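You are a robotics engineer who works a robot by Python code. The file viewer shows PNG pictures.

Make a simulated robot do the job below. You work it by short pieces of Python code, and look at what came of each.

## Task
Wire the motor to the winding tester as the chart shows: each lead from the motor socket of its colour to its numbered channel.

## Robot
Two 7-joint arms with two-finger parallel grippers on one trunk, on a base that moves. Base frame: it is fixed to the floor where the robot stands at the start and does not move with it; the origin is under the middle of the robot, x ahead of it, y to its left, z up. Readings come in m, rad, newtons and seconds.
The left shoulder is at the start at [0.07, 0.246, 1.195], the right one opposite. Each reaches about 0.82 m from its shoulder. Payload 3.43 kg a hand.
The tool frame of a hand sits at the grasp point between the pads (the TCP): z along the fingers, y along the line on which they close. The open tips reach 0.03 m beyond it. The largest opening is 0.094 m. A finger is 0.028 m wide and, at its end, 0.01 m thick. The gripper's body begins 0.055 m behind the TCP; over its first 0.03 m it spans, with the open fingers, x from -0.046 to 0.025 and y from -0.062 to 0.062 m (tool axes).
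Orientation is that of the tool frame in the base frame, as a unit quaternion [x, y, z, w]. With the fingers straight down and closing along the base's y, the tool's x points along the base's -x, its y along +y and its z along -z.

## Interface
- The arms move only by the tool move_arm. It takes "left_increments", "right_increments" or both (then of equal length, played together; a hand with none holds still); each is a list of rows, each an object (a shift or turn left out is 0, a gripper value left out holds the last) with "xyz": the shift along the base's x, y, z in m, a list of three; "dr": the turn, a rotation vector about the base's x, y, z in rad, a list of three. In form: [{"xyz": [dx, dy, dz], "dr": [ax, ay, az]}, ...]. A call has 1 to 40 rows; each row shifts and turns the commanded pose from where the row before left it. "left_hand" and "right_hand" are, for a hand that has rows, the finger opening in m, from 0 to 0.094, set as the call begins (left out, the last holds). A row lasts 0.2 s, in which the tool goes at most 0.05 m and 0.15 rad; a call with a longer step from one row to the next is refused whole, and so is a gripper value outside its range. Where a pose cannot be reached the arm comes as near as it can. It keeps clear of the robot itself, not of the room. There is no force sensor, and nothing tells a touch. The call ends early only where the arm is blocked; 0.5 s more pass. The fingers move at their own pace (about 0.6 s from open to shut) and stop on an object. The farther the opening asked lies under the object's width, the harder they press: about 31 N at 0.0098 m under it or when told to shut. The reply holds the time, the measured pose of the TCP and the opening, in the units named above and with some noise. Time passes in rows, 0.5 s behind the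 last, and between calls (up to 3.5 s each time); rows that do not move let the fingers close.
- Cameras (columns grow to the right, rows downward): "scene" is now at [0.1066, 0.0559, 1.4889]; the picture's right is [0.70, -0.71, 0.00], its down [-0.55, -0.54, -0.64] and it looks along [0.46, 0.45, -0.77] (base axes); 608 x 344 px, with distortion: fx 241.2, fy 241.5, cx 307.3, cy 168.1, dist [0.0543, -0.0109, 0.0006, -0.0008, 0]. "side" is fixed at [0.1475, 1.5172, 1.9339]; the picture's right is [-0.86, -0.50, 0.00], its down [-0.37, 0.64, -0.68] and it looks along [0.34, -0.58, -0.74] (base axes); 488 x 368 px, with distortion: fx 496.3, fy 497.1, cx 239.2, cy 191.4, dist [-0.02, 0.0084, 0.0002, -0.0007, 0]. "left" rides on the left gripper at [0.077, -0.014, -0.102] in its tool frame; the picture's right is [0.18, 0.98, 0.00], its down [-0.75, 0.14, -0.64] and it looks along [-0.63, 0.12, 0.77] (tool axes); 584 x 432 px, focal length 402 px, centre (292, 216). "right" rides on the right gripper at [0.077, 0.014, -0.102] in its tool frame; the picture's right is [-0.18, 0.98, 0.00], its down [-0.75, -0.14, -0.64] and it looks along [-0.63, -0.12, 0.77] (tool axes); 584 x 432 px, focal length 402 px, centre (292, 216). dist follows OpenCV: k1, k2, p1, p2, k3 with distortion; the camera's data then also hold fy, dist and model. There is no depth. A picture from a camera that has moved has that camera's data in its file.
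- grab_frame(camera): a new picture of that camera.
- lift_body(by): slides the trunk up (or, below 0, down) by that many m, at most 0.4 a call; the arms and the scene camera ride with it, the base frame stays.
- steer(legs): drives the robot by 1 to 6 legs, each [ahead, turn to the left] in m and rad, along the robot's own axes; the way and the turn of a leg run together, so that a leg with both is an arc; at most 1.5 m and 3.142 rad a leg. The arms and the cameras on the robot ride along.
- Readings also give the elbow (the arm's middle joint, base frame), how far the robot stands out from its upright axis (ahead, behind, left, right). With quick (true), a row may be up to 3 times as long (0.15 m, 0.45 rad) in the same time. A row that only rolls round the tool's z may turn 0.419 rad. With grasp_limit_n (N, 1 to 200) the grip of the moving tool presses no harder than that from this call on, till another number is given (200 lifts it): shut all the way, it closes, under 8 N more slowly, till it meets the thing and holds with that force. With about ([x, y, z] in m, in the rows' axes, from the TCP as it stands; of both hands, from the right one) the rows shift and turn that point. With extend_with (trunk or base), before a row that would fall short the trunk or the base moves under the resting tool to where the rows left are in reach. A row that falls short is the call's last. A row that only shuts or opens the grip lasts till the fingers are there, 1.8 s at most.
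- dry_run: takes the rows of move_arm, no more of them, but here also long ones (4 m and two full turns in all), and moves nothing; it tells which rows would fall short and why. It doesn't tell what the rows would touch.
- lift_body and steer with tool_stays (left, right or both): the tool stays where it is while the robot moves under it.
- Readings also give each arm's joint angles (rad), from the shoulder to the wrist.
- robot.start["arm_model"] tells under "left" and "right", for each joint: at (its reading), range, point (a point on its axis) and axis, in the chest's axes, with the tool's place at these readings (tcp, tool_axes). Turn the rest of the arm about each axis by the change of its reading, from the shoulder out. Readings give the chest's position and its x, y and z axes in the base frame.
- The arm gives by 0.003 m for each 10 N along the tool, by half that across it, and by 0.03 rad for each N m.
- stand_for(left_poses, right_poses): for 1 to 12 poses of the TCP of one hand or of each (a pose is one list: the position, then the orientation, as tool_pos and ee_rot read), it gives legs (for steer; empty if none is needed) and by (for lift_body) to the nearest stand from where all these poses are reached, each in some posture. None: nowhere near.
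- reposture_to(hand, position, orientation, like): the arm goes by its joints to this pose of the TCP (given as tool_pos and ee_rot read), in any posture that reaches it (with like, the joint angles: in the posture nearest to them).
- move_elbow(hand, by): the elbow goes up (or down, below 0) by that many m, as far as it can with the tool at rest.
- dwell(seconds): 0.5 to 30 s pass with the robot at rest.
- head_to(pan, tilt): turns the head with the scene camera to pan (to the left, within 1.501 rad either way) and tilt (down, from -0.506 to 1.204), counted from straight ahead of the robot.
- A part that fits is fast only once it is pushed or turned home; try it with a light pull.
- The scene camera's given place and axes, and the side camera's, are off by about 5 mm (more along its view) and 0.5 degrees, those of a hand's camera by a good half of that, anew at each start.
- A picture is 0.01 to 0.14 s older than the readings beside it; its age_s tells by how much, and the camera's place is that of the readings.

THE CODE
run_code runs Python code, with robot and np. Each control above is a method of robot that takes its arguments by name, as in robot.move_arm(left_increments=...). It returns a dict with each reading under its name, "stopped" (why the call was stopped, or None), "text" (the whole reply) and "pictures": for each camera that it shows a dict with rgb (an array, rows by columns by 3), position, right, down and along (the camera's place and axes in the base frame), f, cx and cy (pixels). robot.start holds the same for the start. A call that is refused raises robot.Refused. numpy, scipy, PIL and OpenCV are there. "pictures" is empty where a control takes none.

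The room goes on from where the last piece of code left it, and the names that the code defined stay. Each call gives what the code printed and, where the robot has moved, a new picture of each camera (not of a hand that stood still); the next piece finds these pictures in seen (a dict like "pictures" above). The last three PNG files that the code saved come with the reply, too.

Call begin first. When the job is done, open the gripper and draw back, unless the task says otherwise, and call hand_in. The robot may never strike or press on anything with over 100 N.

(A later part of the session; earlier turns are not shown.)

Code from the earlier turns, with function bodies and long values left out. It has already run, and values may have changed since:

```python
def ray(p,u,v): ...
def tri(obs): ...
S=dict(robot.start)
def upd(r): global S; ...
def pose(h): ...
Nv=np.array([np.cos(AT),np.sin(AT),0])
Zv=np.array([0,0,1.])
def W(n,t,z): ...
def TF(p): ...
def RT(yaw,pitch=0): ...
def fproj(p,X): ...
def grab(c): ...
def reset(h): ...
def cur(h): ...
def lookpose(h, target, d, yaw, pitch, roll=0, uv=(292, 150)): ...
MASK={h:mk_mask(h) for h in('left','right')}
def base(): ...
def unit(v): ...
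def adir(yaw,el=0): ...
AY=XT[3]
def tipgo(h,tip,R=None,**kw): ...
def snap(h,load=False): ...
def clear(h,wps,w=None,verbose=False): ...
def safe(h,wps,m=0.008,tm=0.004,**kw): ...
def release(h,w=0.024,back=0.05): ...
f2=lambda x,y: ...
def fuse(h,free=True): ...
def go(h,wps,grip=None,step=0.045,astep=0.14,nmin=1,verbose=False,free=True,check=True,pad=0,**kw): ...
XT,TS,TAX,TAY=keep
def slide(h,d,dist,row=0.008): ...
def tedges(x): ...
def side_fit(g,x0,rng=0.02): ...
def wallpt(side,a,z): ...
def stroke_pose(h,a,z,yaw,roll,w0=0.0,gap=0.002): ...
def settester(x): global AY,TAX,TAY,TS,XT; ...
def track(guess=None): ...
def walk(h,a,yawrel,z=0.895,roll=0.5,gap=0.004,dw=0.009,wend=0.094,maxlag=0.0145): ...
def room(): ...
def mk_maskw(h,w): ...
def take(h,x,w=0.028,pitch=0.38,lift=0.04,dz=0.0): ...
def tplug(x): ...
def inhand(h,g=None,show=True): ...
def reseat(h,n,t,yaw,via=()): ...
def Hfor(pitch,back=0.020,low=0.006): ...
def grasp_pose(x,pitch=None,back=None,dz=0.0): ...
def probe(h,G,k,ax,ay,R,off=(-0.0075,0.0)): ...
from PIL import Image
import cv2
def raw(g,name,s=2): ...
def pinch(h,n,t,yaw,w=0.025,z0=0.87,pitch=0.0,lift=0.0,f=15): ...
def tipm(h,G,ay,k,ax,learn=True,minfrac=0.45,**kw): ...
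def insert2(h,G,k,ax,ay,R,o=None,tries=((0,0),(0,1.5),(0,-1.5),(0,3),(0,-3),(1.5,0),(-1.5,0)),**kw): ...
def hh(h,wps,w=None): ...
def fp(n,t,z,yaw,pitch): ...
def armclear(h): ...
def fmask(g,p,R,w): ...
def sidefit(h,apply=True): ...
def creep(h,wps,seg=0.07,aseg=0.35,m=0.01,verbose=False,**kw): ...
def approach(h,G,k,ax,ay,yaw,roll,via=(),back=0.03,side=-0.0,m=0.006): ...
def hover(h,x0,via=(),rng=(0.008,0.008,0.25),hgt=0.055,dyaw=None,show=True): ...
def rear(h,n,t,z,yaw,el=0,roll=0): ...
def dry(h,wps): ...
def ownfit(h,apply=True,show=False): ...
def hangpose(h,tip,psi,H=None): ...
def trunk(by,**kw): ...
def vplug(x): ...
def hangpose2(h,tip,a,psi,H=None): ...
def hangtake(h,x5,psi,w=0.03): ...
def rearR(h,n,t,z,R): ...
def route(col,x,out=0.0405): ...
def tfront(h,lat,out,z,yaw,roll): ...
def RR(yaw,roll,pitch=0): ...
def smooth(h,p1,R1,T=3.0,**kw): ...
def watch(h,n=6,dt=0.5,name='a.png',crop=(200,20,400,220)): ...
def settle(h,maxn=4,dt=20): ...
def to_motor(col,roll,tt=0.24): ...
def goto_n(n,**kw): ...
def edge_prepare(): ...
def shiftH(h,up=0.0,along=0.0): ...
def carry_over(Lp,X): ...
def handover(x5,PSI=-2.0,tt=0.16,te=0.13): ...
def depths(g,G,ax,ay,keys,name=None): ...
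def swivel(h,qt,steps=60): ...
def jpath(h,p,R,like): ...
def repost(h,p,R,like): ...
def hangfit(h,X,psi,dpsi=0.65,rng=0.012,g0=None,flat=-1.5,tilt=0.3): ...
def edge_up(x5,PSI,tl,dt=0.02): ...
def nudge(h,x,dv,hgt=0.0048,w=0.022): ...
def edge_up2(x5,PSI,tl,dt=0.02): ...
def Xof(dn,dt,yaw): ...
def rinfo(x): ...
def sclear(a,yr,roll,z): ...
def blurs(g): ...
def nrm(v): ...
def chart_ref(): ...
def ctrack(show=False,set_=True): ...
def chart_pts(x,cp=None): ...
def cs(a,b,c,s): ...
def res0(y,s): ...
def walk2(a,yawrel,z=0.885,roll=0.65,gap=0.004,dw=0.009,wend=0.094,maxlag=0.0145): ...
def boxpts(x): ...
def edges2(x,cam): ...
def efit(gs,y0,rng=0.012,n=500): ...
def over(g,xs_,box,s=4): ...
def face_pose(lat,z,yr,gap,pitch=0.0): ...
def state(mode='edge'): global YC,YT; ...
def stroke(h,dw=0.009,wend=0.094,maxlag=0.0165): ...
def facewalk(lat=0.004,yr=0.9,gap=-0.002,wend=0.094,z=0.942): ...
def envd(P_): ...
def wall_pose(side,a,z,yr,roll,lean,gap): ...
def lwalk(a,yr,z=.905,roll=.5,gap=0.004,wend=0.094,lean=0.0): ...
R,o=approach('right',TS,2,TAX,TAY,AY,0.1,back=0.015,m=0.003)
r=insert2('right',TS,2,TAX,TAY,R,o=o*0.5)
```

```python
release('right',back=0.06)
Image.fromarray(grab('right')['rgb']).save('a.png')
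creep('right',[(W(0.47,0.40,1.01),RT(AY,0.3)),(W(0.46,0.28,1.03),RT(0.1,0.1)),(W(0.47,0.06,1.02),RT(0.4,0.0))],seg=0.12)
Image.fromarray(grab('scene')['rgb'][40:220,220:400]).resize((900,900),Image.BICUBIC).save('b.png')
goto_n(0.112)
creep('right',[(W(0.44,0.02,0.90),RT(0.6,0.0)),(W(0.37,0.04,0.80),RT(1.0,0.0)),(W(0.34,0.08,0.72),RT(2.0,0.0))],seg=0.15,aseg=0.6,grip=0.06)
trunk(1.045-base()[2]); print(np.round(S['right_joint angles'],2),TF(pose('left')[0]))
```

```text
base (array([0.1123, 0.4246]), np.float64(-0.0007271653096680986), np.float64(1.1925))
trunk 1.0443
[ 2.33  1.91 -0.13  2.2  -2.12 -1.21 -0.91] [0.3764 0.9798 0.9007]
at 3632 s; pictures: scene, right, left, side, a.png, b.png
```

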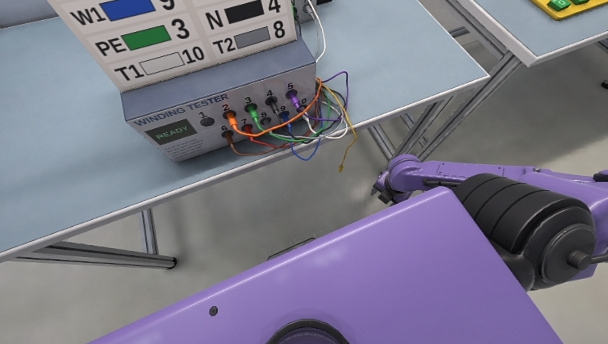

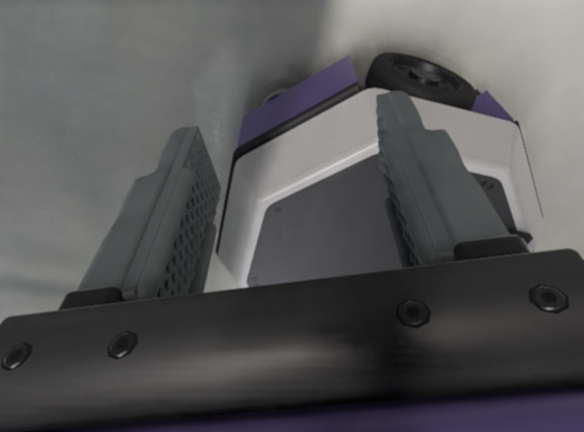

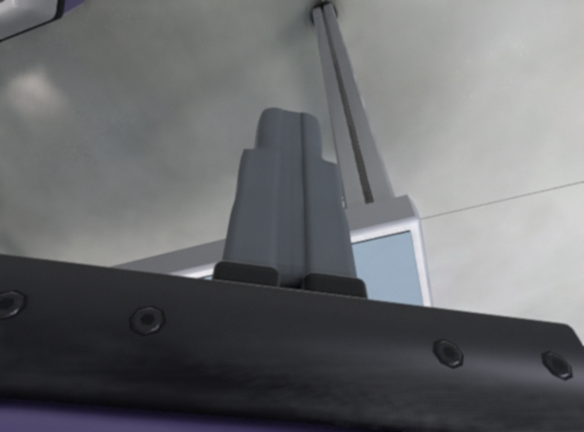

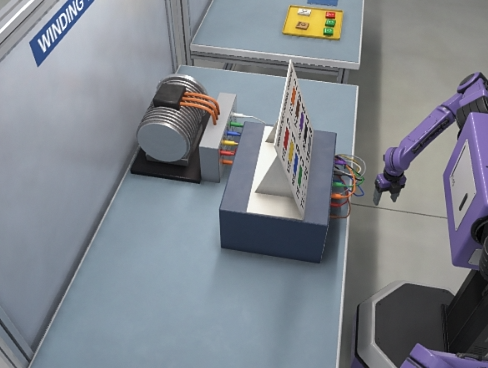

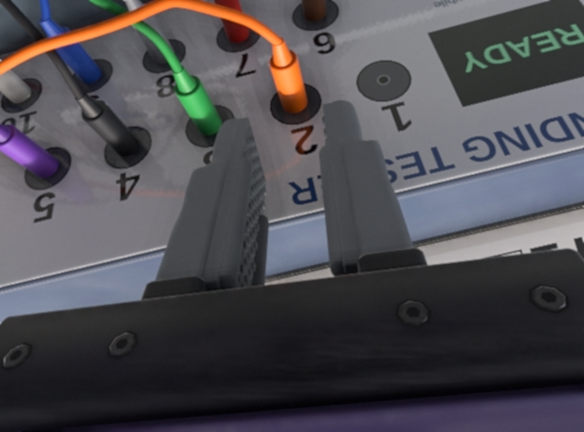

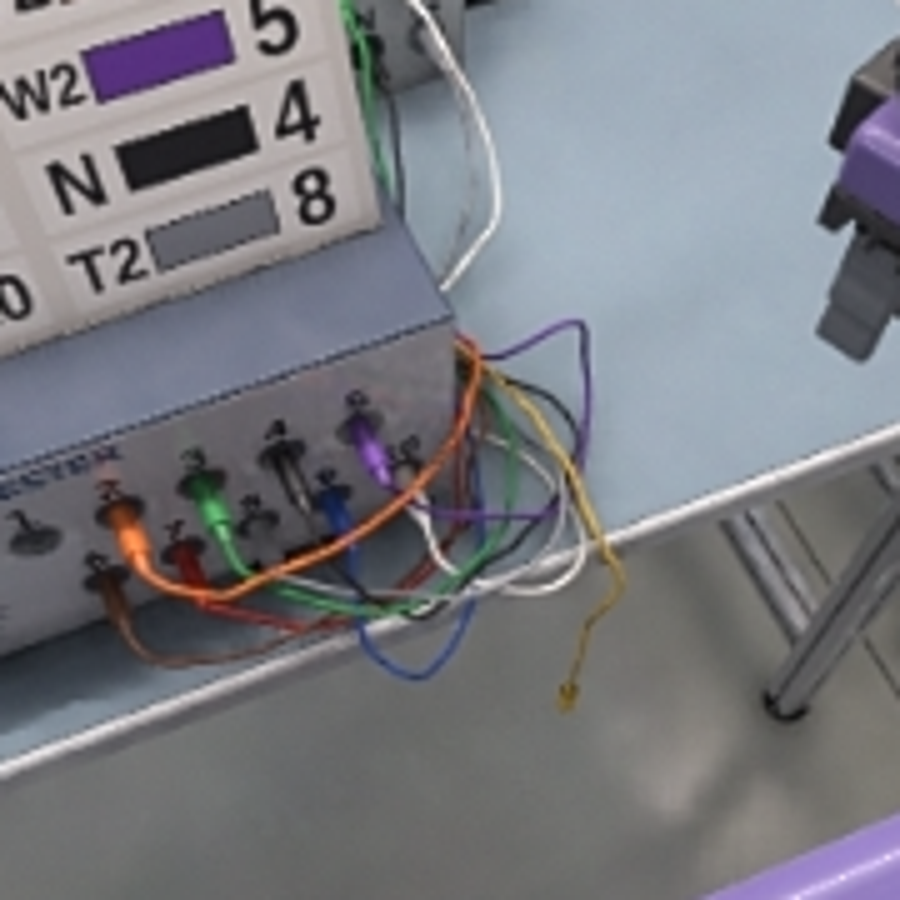

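```python
o_,r_=ray(seen['scene'],340,172); Xg=o_+r_*((0.462-o_@Nv)/(r_@Nv)); print(TF(Xg))
PSI=np.pi-.35
wp=[(W(.34,.14,.60),RT(PSI,-.5)),hangpose('right',Xg+0.075*adir(PSI)+0.02*Zv,PSI),hangpose('right',Xg,PSI)]
print(dry('right',wp))
q1=jpath('right',W(.33,.08,.62),RT(2.0,0),[1.2,1.45,.85,2.2,-2.17,-.95,-.64])
```

```text
[0.462  0.1803 0.5956]
right hand would fall short: row 1, 2, 3 (row 1: joint 1, 5 at its end (1 is at the shoulder); short by 0.006 m and 0.122 rad; another posture of the arm reaches the last
[ 1.28  1.69  0.88  2.36 -2.08 -1.08 -0.76] 4.530619431188416e-05
  [0.34 0.08 0.57] n max 0.39 z 0.54..0.73 elbow [ 0.13 -0.09  0.95]
  [0.33 0.07 0.58] n max 0.39 z 0.55..0.74 elbow [ 0.13 -0.1   0.97]
  [0.33 0.06 0.59] n max 0.38 z 0.56..0.75 elbow [ 0.13 -0.1   0.99]
  [0.33 0.05 0.6 ] n max 0.38 z 0.57..0.76 elbow [ 0.13 -0.11  1.  ]
  [0.33 0.05 0.61] n max 0.38 z 0.58..0.77 elbow [ 0.14 -0.11  1.02]
  [0.33 0.06 0.61] n max 0.38 z 0.58..0.78 elbow [ 0.15 -0.11  1.03]
  [0.33 0.08 0.62] n max 0.38 z 0.59..0.78 elbow [ 0.17 -0.11  1.03]
at 3632 s; pictures: scene, side
```

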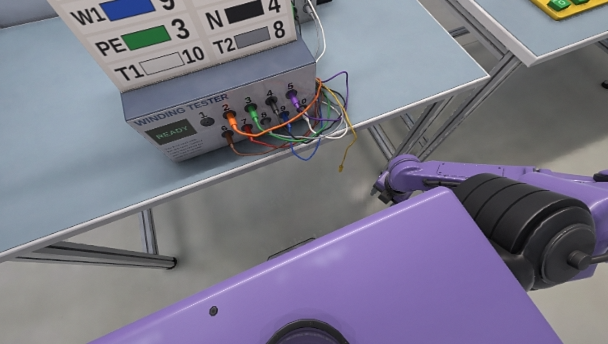

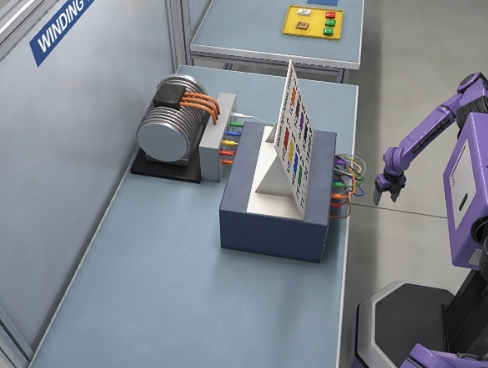

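```python
q1=jpath('right',W(.34,.08,.58),RT(2.0,0),[1.0,1.5,1.09,2.16,-2.13,-.93,-.74])
repost('right',W(.34,.08,.58),RT(2.0,0),q1)
for via in ([(W(.34,.14,.60),RT(PSI,-.5))],[(W(.35,.12,.58),RT(2.2,-.6))]):
    wp=via+[hangpose('right',Xg+0.075*adir(PSI)+0.02*Zv,PSI),hangpose('right',Xg,PSI)]
    t_=dry('right',wp); print(t_,clear('right',wp))
    if t_=='ok': break
if t_=='ok':
    safe('right',wp[:2],pad=2); upd(robot.dwell(seconds=10)); g0=settle('right',maxn=1,dt=1); print(fproj(g0,Xg))
```

```text
[ 1.    1.53  1.09  2.22 -2.15 -0.97 -0.7 ] 5.816363420862878e-05
  [0.34 0.08 0.57] n max 0.39 z 0.54..0.73 elbow [ 0.13 -0.09  0.95]
  [0.33 0.05 0.58] n max 0.39 z 0.55..0.74 elbow [ 0.13 -0.1   0.98]
  [0.33 0.03 0.58] n max 0.38 z 0.55..0.75 elbow [ 0.14 -0.11  1.  ]
  [0.33 0.02 0.59] n max 0.39 z 0.56..0.75 elbow [ 0.15 -0.11  1.02]
  [0.34 0.03 0.59] n max 0.39 z 0.56..0.75 elbow [ 0.17 -0.11  1.02]
  [0.34 0.05 0.59] n max 0.39 z 0.55..0.75 elbow [ 0.19 -0.11  1.02]
  [0.34 0.08 0.58] n max 0.39 z 0.55..0.74 elbow [ 0.21 -0.11  1.01]
[1.487, 1.534, 0.611, 2.244, -2.133, -0.967, -0.7] [0.3399 0.0791 0.5805]
ok {}
 motion 0.075
[[295.6852  87.3812]]
at 3651 s; pictures: scene, right, side
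```

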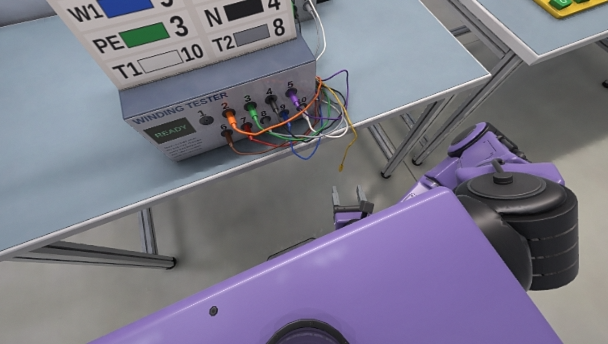

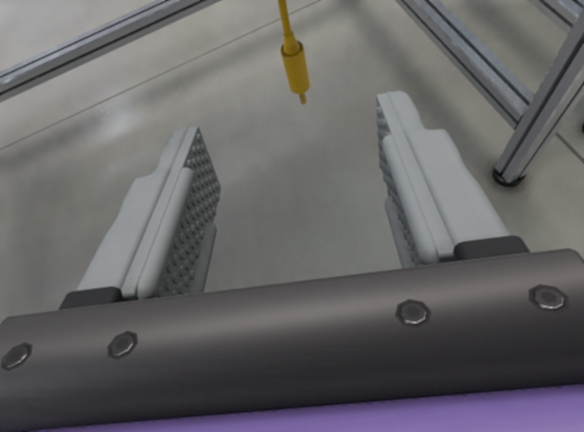

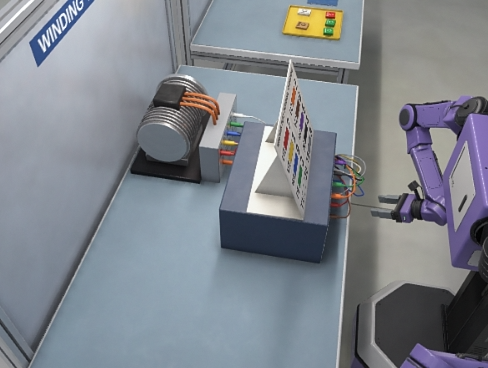

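```python
X,e=tri([(seen['scene'],340,172),(g0,304,103)]); print(TF(X),e)
x5=hangfit('right',X,PSI,dpsi=.6,rng=.014,g0=g0,flat=-1.35)
```

```text
[0.4677 0.1754 0.5736] [0.0003, 0.0003]
-1.35 [ 0.4759  0.174   0.5946  0.021  -0.0147] 8.26 [ 0.476   0.174   0.5947  0.0136 -0.0154] 8.03
at 3655 s; pictures: scene, right, side, b.png
```

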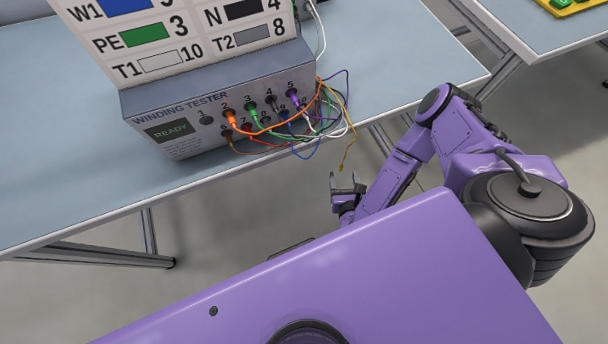

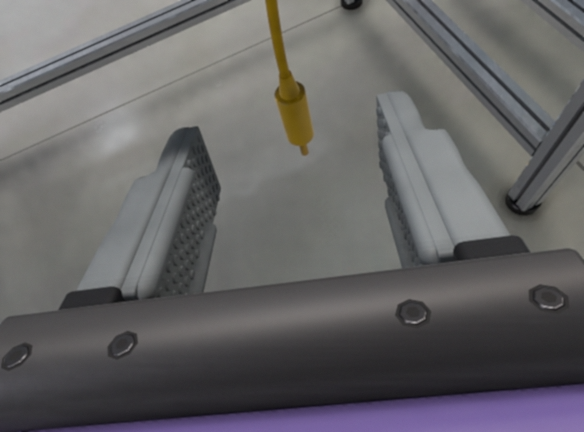

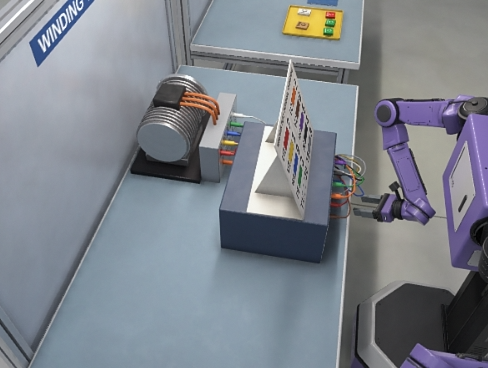

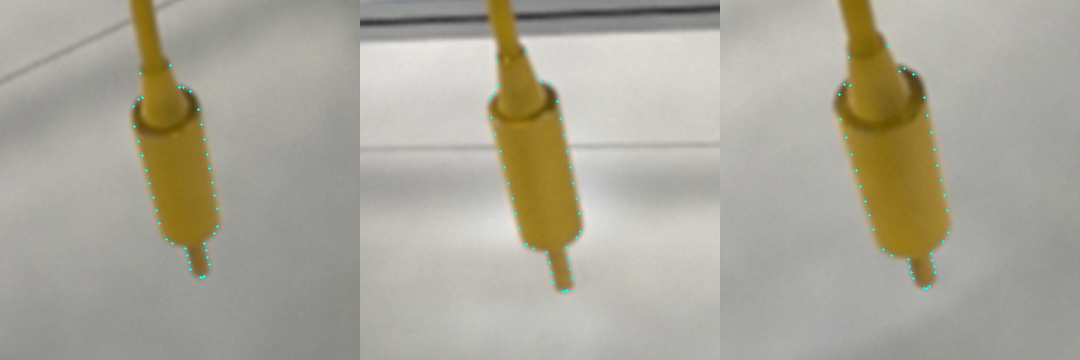

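```python
ok=hangtake('right',x5,PSI,w=0.024); print(ok)
if ok: edge_up2(x5,PSI,0.125,dt=0.0)
```

```text
width 0.0115 [-0.0303  0.041   0.4393  0.      0.    ]
True
trunk 1.1953
at 3673 s; pictures: scene, right, left, side, a.png
```

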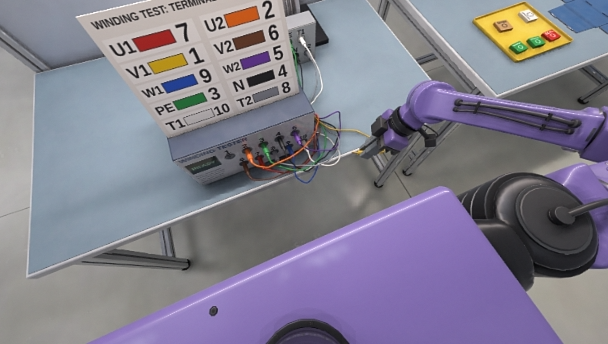

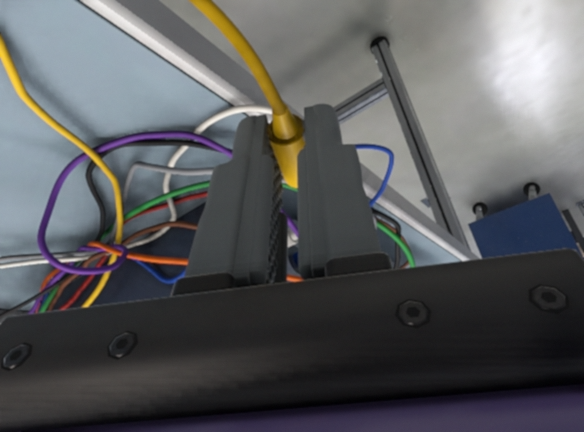

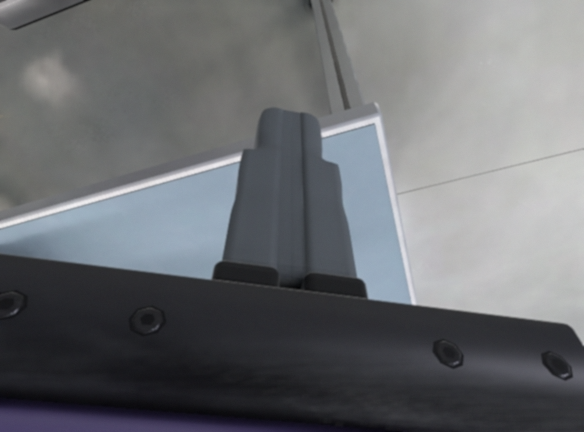

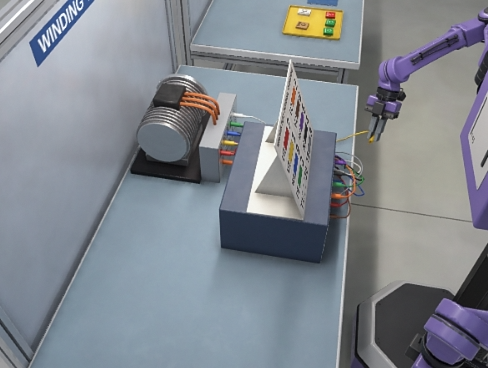

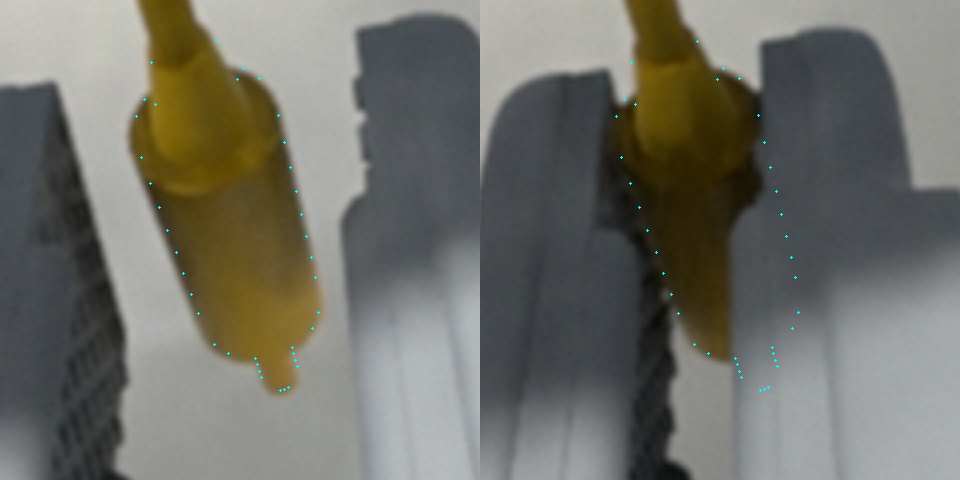

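```python
shiftH('right',0.0004)
creep('right',[rear('right',0.46,0.12,0.96,1.05,0,0.1)],step=0.015)
goto_n(0.09,tool_stays='right')
wp=[rear('right',0.47,0.25,0.975,0.8,0,0.1),rear('right',0.47,0.335,0.96,0.35,0,0.1),tfront('right',0.13,0.082,0.945,AY+0.2,0.1)]
print(dry('right',wp))
creep('right',wp,seg=0.1,step=0.009,m=0.005)
Image.fromarray(grab('scene')['rgb'][40:220,220:400]).resize((900,900),Image.BICUBIC).save('b.png')
```

```text
base (array([0.0901, 0.4234]), np.float64(-0.0006324396396727994), np.float64(1.1994))
ok
at 3688 s; pictures: scene, right, left, side, b.png
```

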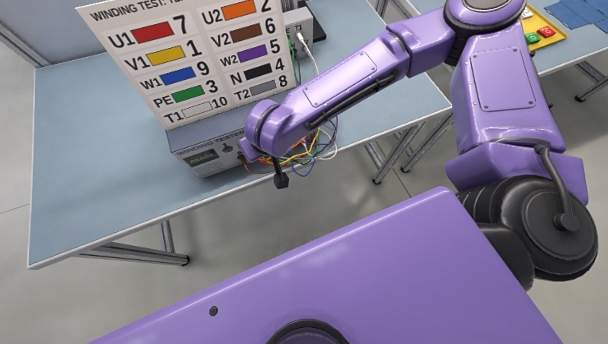

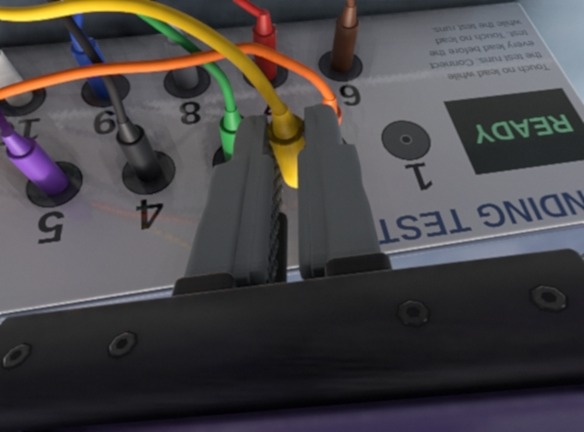

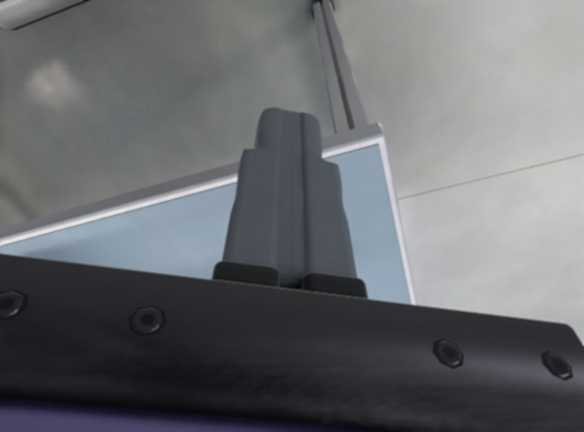

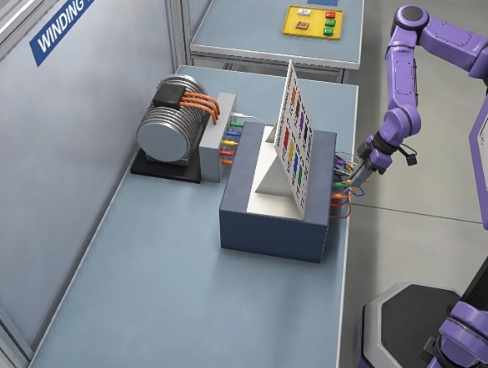

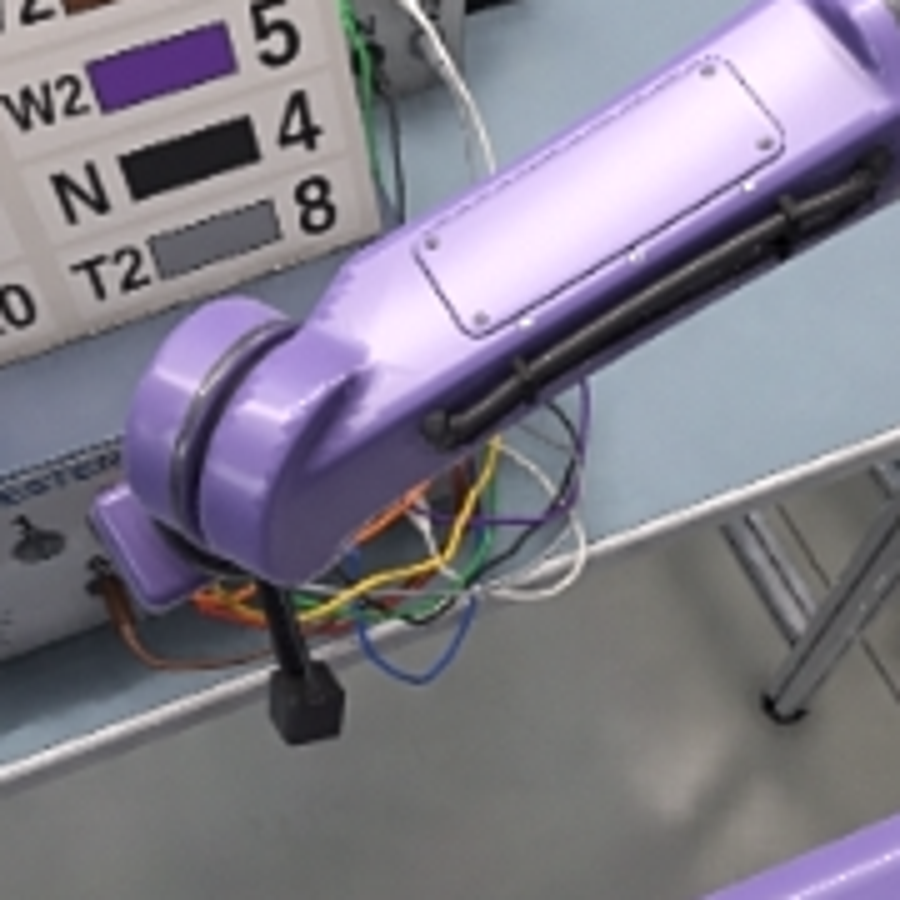

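```python
creep('right',[tfront('right',0.168,0.075,0.938,AY+0.12,0.15)],step=0.006,m=0.004)
Image.fromarray(grab('right')['rgb']).save('a.png')
creep('right',[tfront('right',0.195,0.072,0.926,AY+0.05,0.15)],step=0.005,m=0.003)
Image.fromarray(grab('scene')['rgb'][40:220,220:400]).resize((900,900),Image.BICUBIC).save('b.png')
```

```text
at 3692 s; pictures: scene, right, side, a.png, b.png
```

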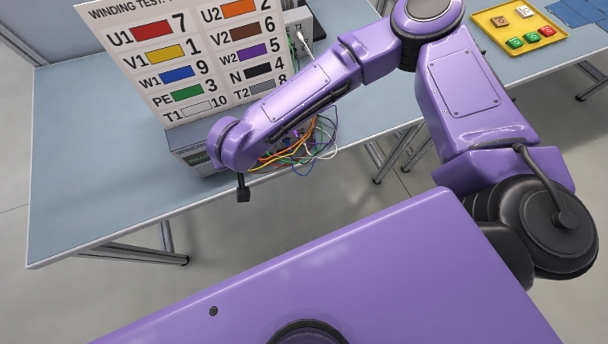

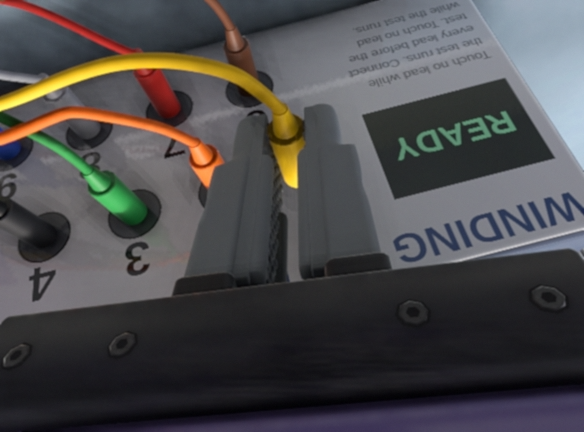

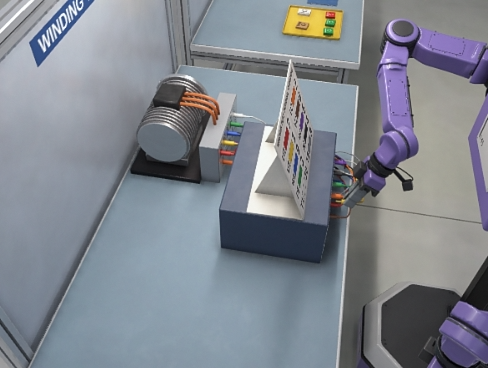

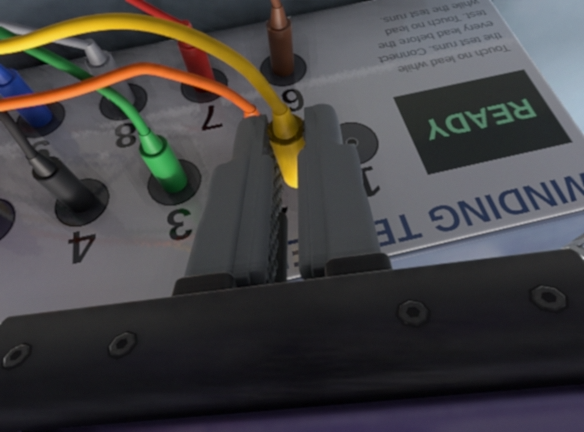

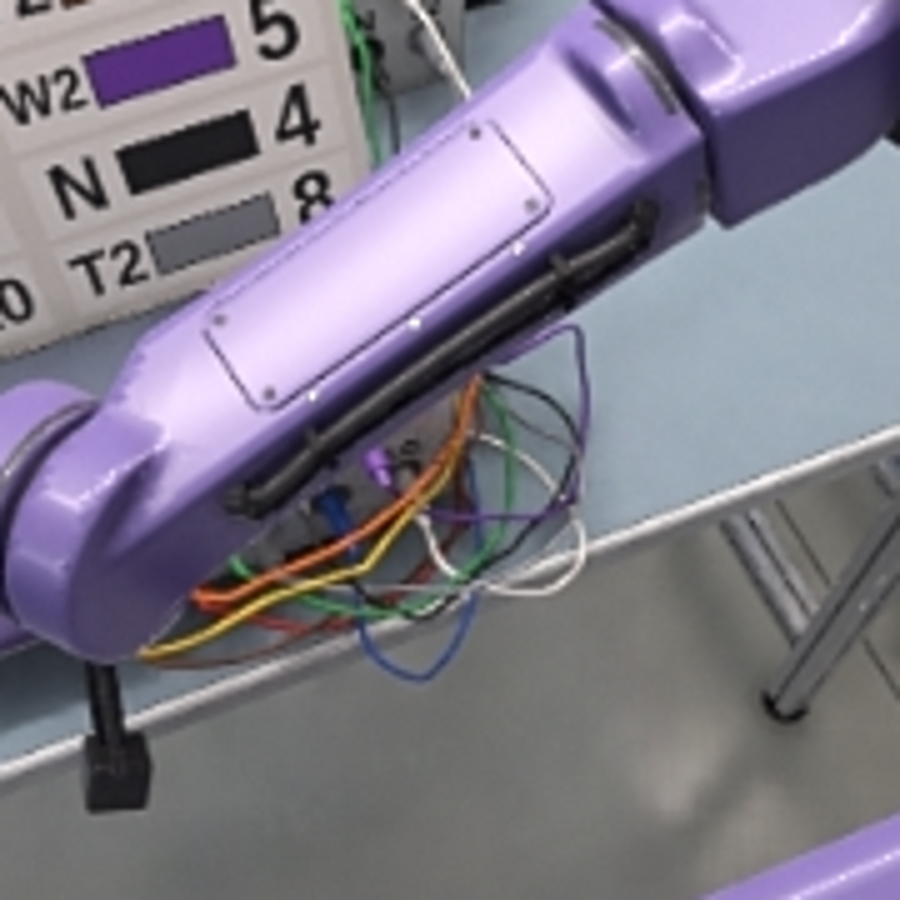

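```python
R,o=approach('right',TS,1,TAX,TAY,AY,0.15,back=0.013,m=0.003)
print(o)
```

```text
clear {'tester': 0.004}
pnp [4, 8, 3, 7] [-0.25 -1.07  0.25] [ 0.001  -0.0016 -0.0006] rms 0.04
approach [-12.5   -0.67   0.34] 4
[-0.0007  0.0005 -0.0003]
at 3693 s; pictures: scene, right, side
```

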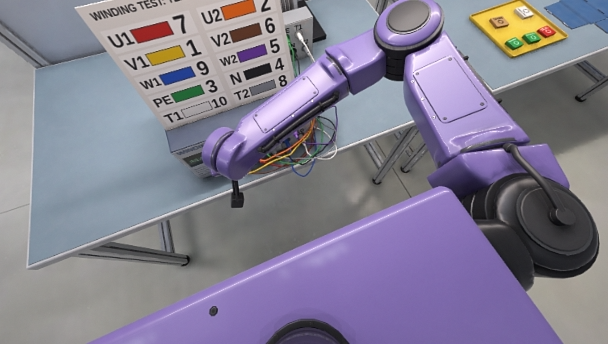

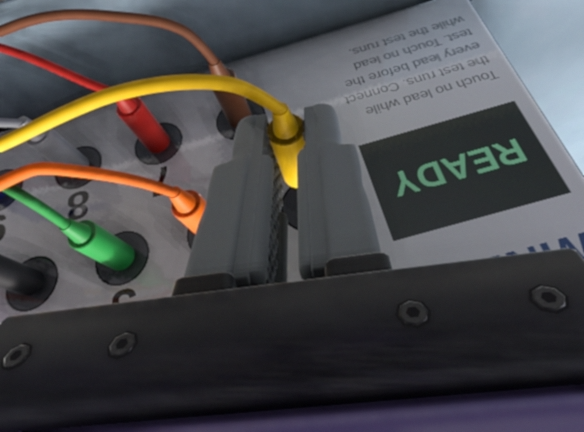

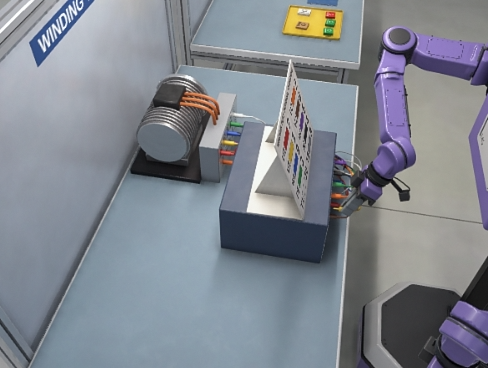

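```python
def insert_last(h,G,k,ax,ay,R,o):
    yy=R.apply([0,1,0]); up=np.cross(ax,yy); up*=np.sign(up[2])
    mv=lambda oo,dd,**k2: tipgo(h,G[k]+oo+ax*dd/1000,R,free=False,check=False,**k2)
    mv(o,-5,pad=1); d,q,n=tipm(h,G,ay,k,ax); print(' aligned?',np.round(d*1000,2),n)
    o=o-(ay*d[1]+Zv*(d[2]-0.0001)+ax*(d[0]+0.005))*0.8
    for ty_,tz_ in ((0,0),(0,1.5),(0,-1.5),(1.5,0),(-1.5,0)):
        oo=o+yy*ty_/1000+up*tz_/1000
        mv(oo,-3); mv(oo,5.5,nmin=2); d,q,n=tipm(h,G,ay,k,ax); print(' try',ty_,tz_,np.round(d*1000,2),n)
        if d[0]>0.0022: break
        mv(oo,-3)
    else: return False
    for dd in (9,13,17,23,25):
        mv(oo,dd); d,q,n=tipm(h,G,ay,k,ax); dep=d[0]*1000; print('  cmd',dd,'real',np.round(d*1000,2),n)
        if dd<=9 and dep<3.5: mv(oo,-3); return False
        if dep>14.5 or dd-dep>12: break
    if dep>14.5:
        upd(robot.move_arm(**{h+'_increments':[{'xyz':(-ax*(dd-dep-1)/1000).tolist()}],h+'_hand':0.024})); reset(h)
        p,Rc=cur(h); go(h,[(p-Rc.apply([0,0,0.06]),None)],step=0.03,free=False,check=False); return True
    mv(oo,dep+1); return False
print(insert_last('right',TS,1,TAX,TAY,R,o*0.5))
```

```text
aligned? [-4.96  0.08 -0.  ] 4
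 try 0 0 [ 4.8  -0.32  0.3 ] 5
  cmd 9 real [ 8.   -0.21  0.35] 3
  cmd 13 real [10.16 -0.36  0.31] 4
  cmd 17 real [11.23 -0.08  0.1 ] 4
  cmd 23 real [16.05 -0.28  0.18] 5
True
at 3699 s; pictures: scene, right, side
```

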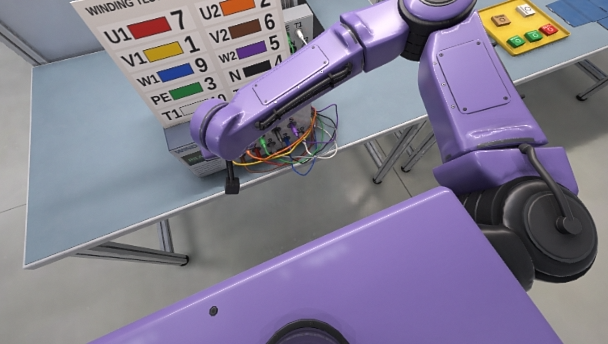

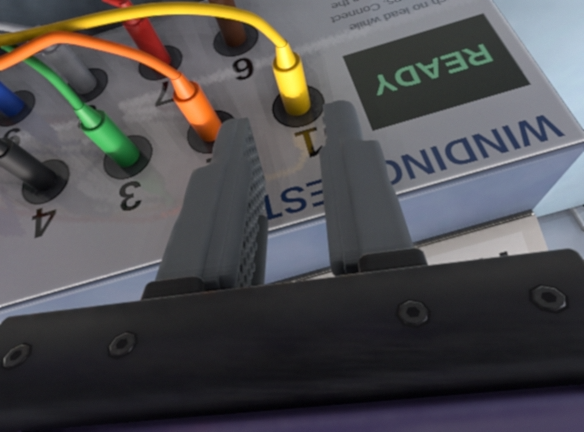

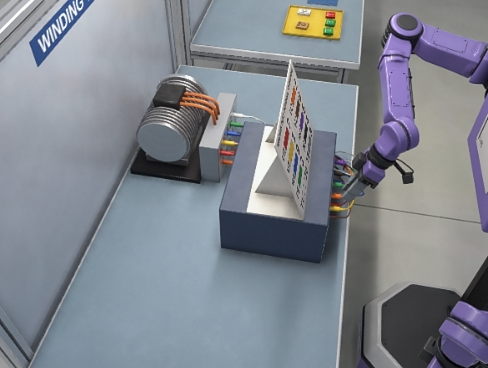

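```python
views=[]
for lat in (0.165,0.045):
    tgt=TS[10]+TAY*lat-TAX*0.02; tgt[2]=0.875
    p,R=lookpose('right',tgt,0.29,AY,0.2,uv=(292,105)); print(TF(p),dry('right',[(p,R)]),clear('right',[(p,R)],0.094))
    if lat>0.1: go('right',[(cur('right')[0]+W(-0.01,0,0.03),None)])
    creep('right',[(p,R)],grip=0.094,pad=2); views.append(snap('right'))
MASK_old=MASK['right']; MASK['right']=mk_maskw('right',0.094)
for g,nm in zip(views,('a.png','b.png')): print(depths(g,TS,TAX,TAY,list(range(1,11)),nm))
MASK['right']=MASK_old
Image.fromarray(np.vstack([cv2.resize(g['rgb'][0:230,80:540],None,fx=2.5,fy=2.5,interpolation=cv2.INTER_CUBIC)[::-1,::-1] for g in views])).save('c.png')
```

```text
[0.473  0.4415 1.0256] ok {'tester': 0.038}
[0.4736 0.3215 1.0256] ok {}
({1: 16.5, 2: 14.7, 3: 16.3, 5: 16.5, 6: 18.3, 7: 9.0, 8: 10.6, 9: 15.0, 10: 17.5}, 7)
({1: 16.5, 2: 15.0, 3: 16.2, 4: 16.0, 5: 16.3, 6: 9.5, 7: 9.0, 8: 13.9, 9: 19.0, 10: 14.3}, 7)
at 3704 s; pictures: scene, right, side, a.png, b.png, c.png
```

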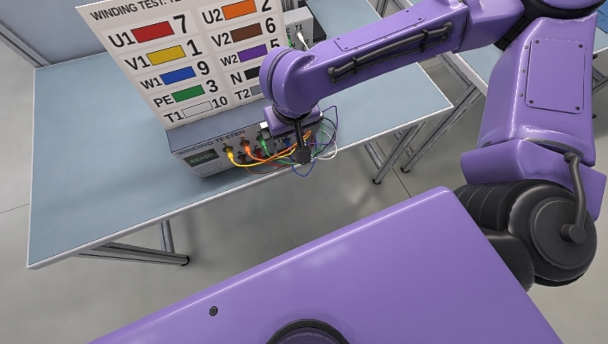

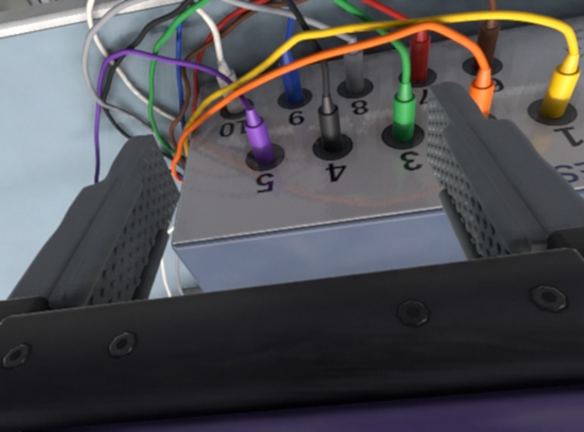

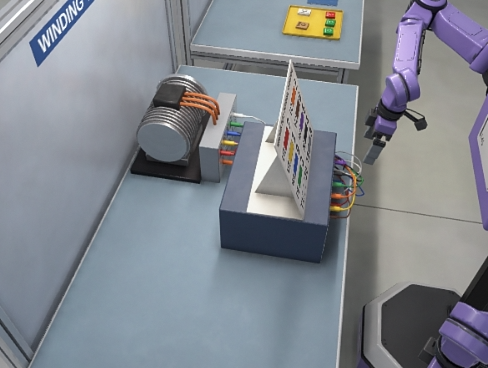

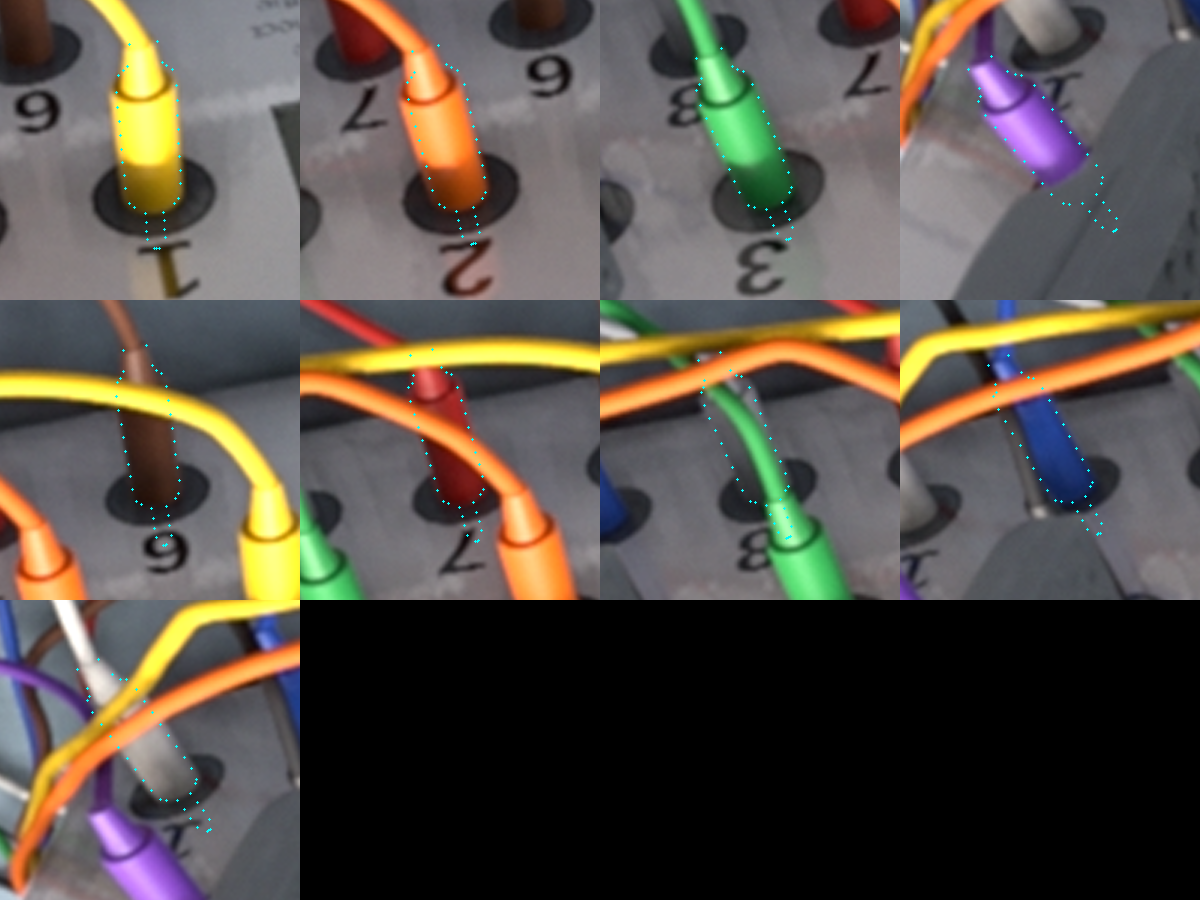

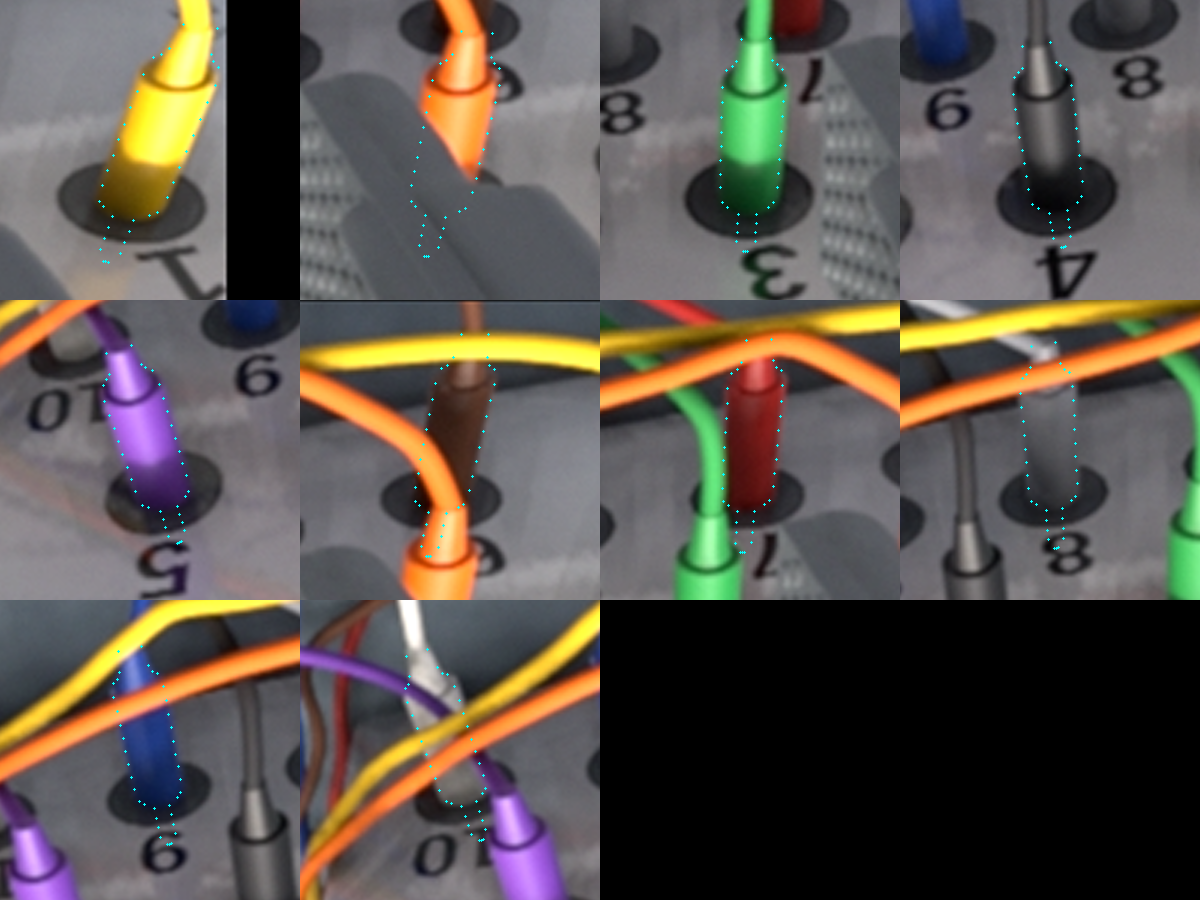

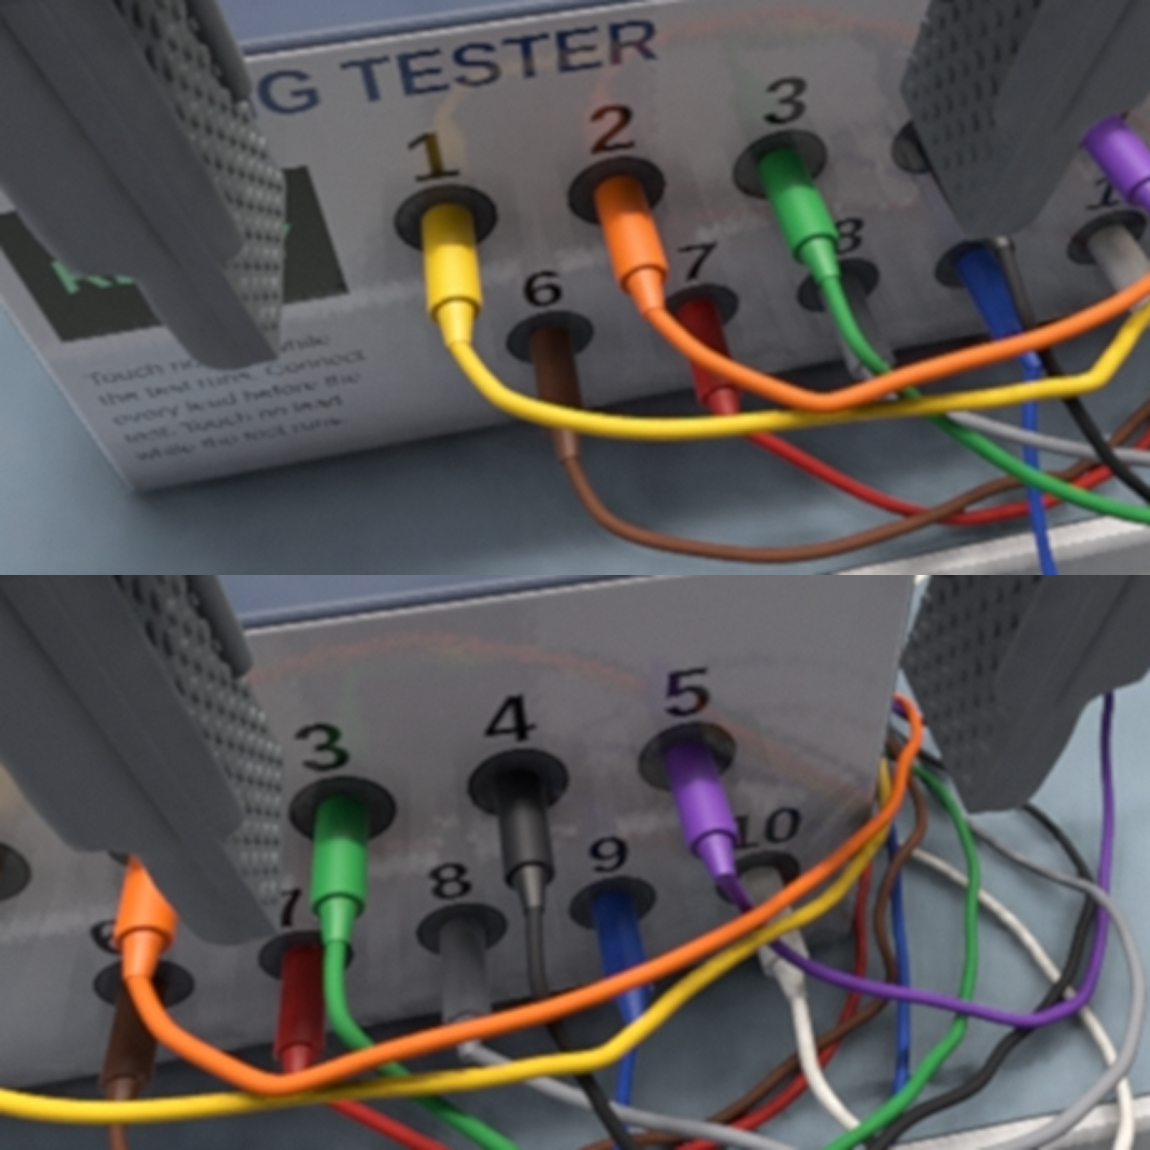

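```python
creep('right',[(W(0.46,0.15,1.06),RT(0.2,0.1)),(W(0.50,0.05,1.06),RT(0.6,0.1))],grip=0.07,seg=0.1)
goto_n(0.20)
state('side')
p,R=lookpose('right',W(0.875,0.25,0.87),0.31,1.55,0.3,uv=(292,100))
print(TF(p),dry('right',[(W(0.72,0.07,1.06),RT(1.2,0.2)),(p,R)]),clear('right',[(W(0.72,0.07,1.06),RT(1.2,0.2)),(p,R)],0.07))
creep('right',[(W(0.72,0.07,1.06),RT(1.2,0.2)),(p,R)],grip=0.07,seg=0.1,pad=1)
g=snap('right'); Image.fromarray(g['rgb'][0:260,160:420]).resize((1040,1040),Image.BICUBIC).save('a.png')
```

```text
base (array([0.2011, 0.4236]), np.float64(-0.000537720043461587), np.float64(1.1983))
tester [-14.8  30.8] yaw -0.009 (8.3) chart [17.6 36.3] turn 0.048 {'red': 0.555, 'yel': 0.575, 'ora': 0.555, 'bro': 0.533, 'gre': 0.462} gap 0.018
[0.8633 0.1527 1.03  ] ok {'motor': 0.012}
at 3716 s; pictures: scene, right, left, side, a.png
```

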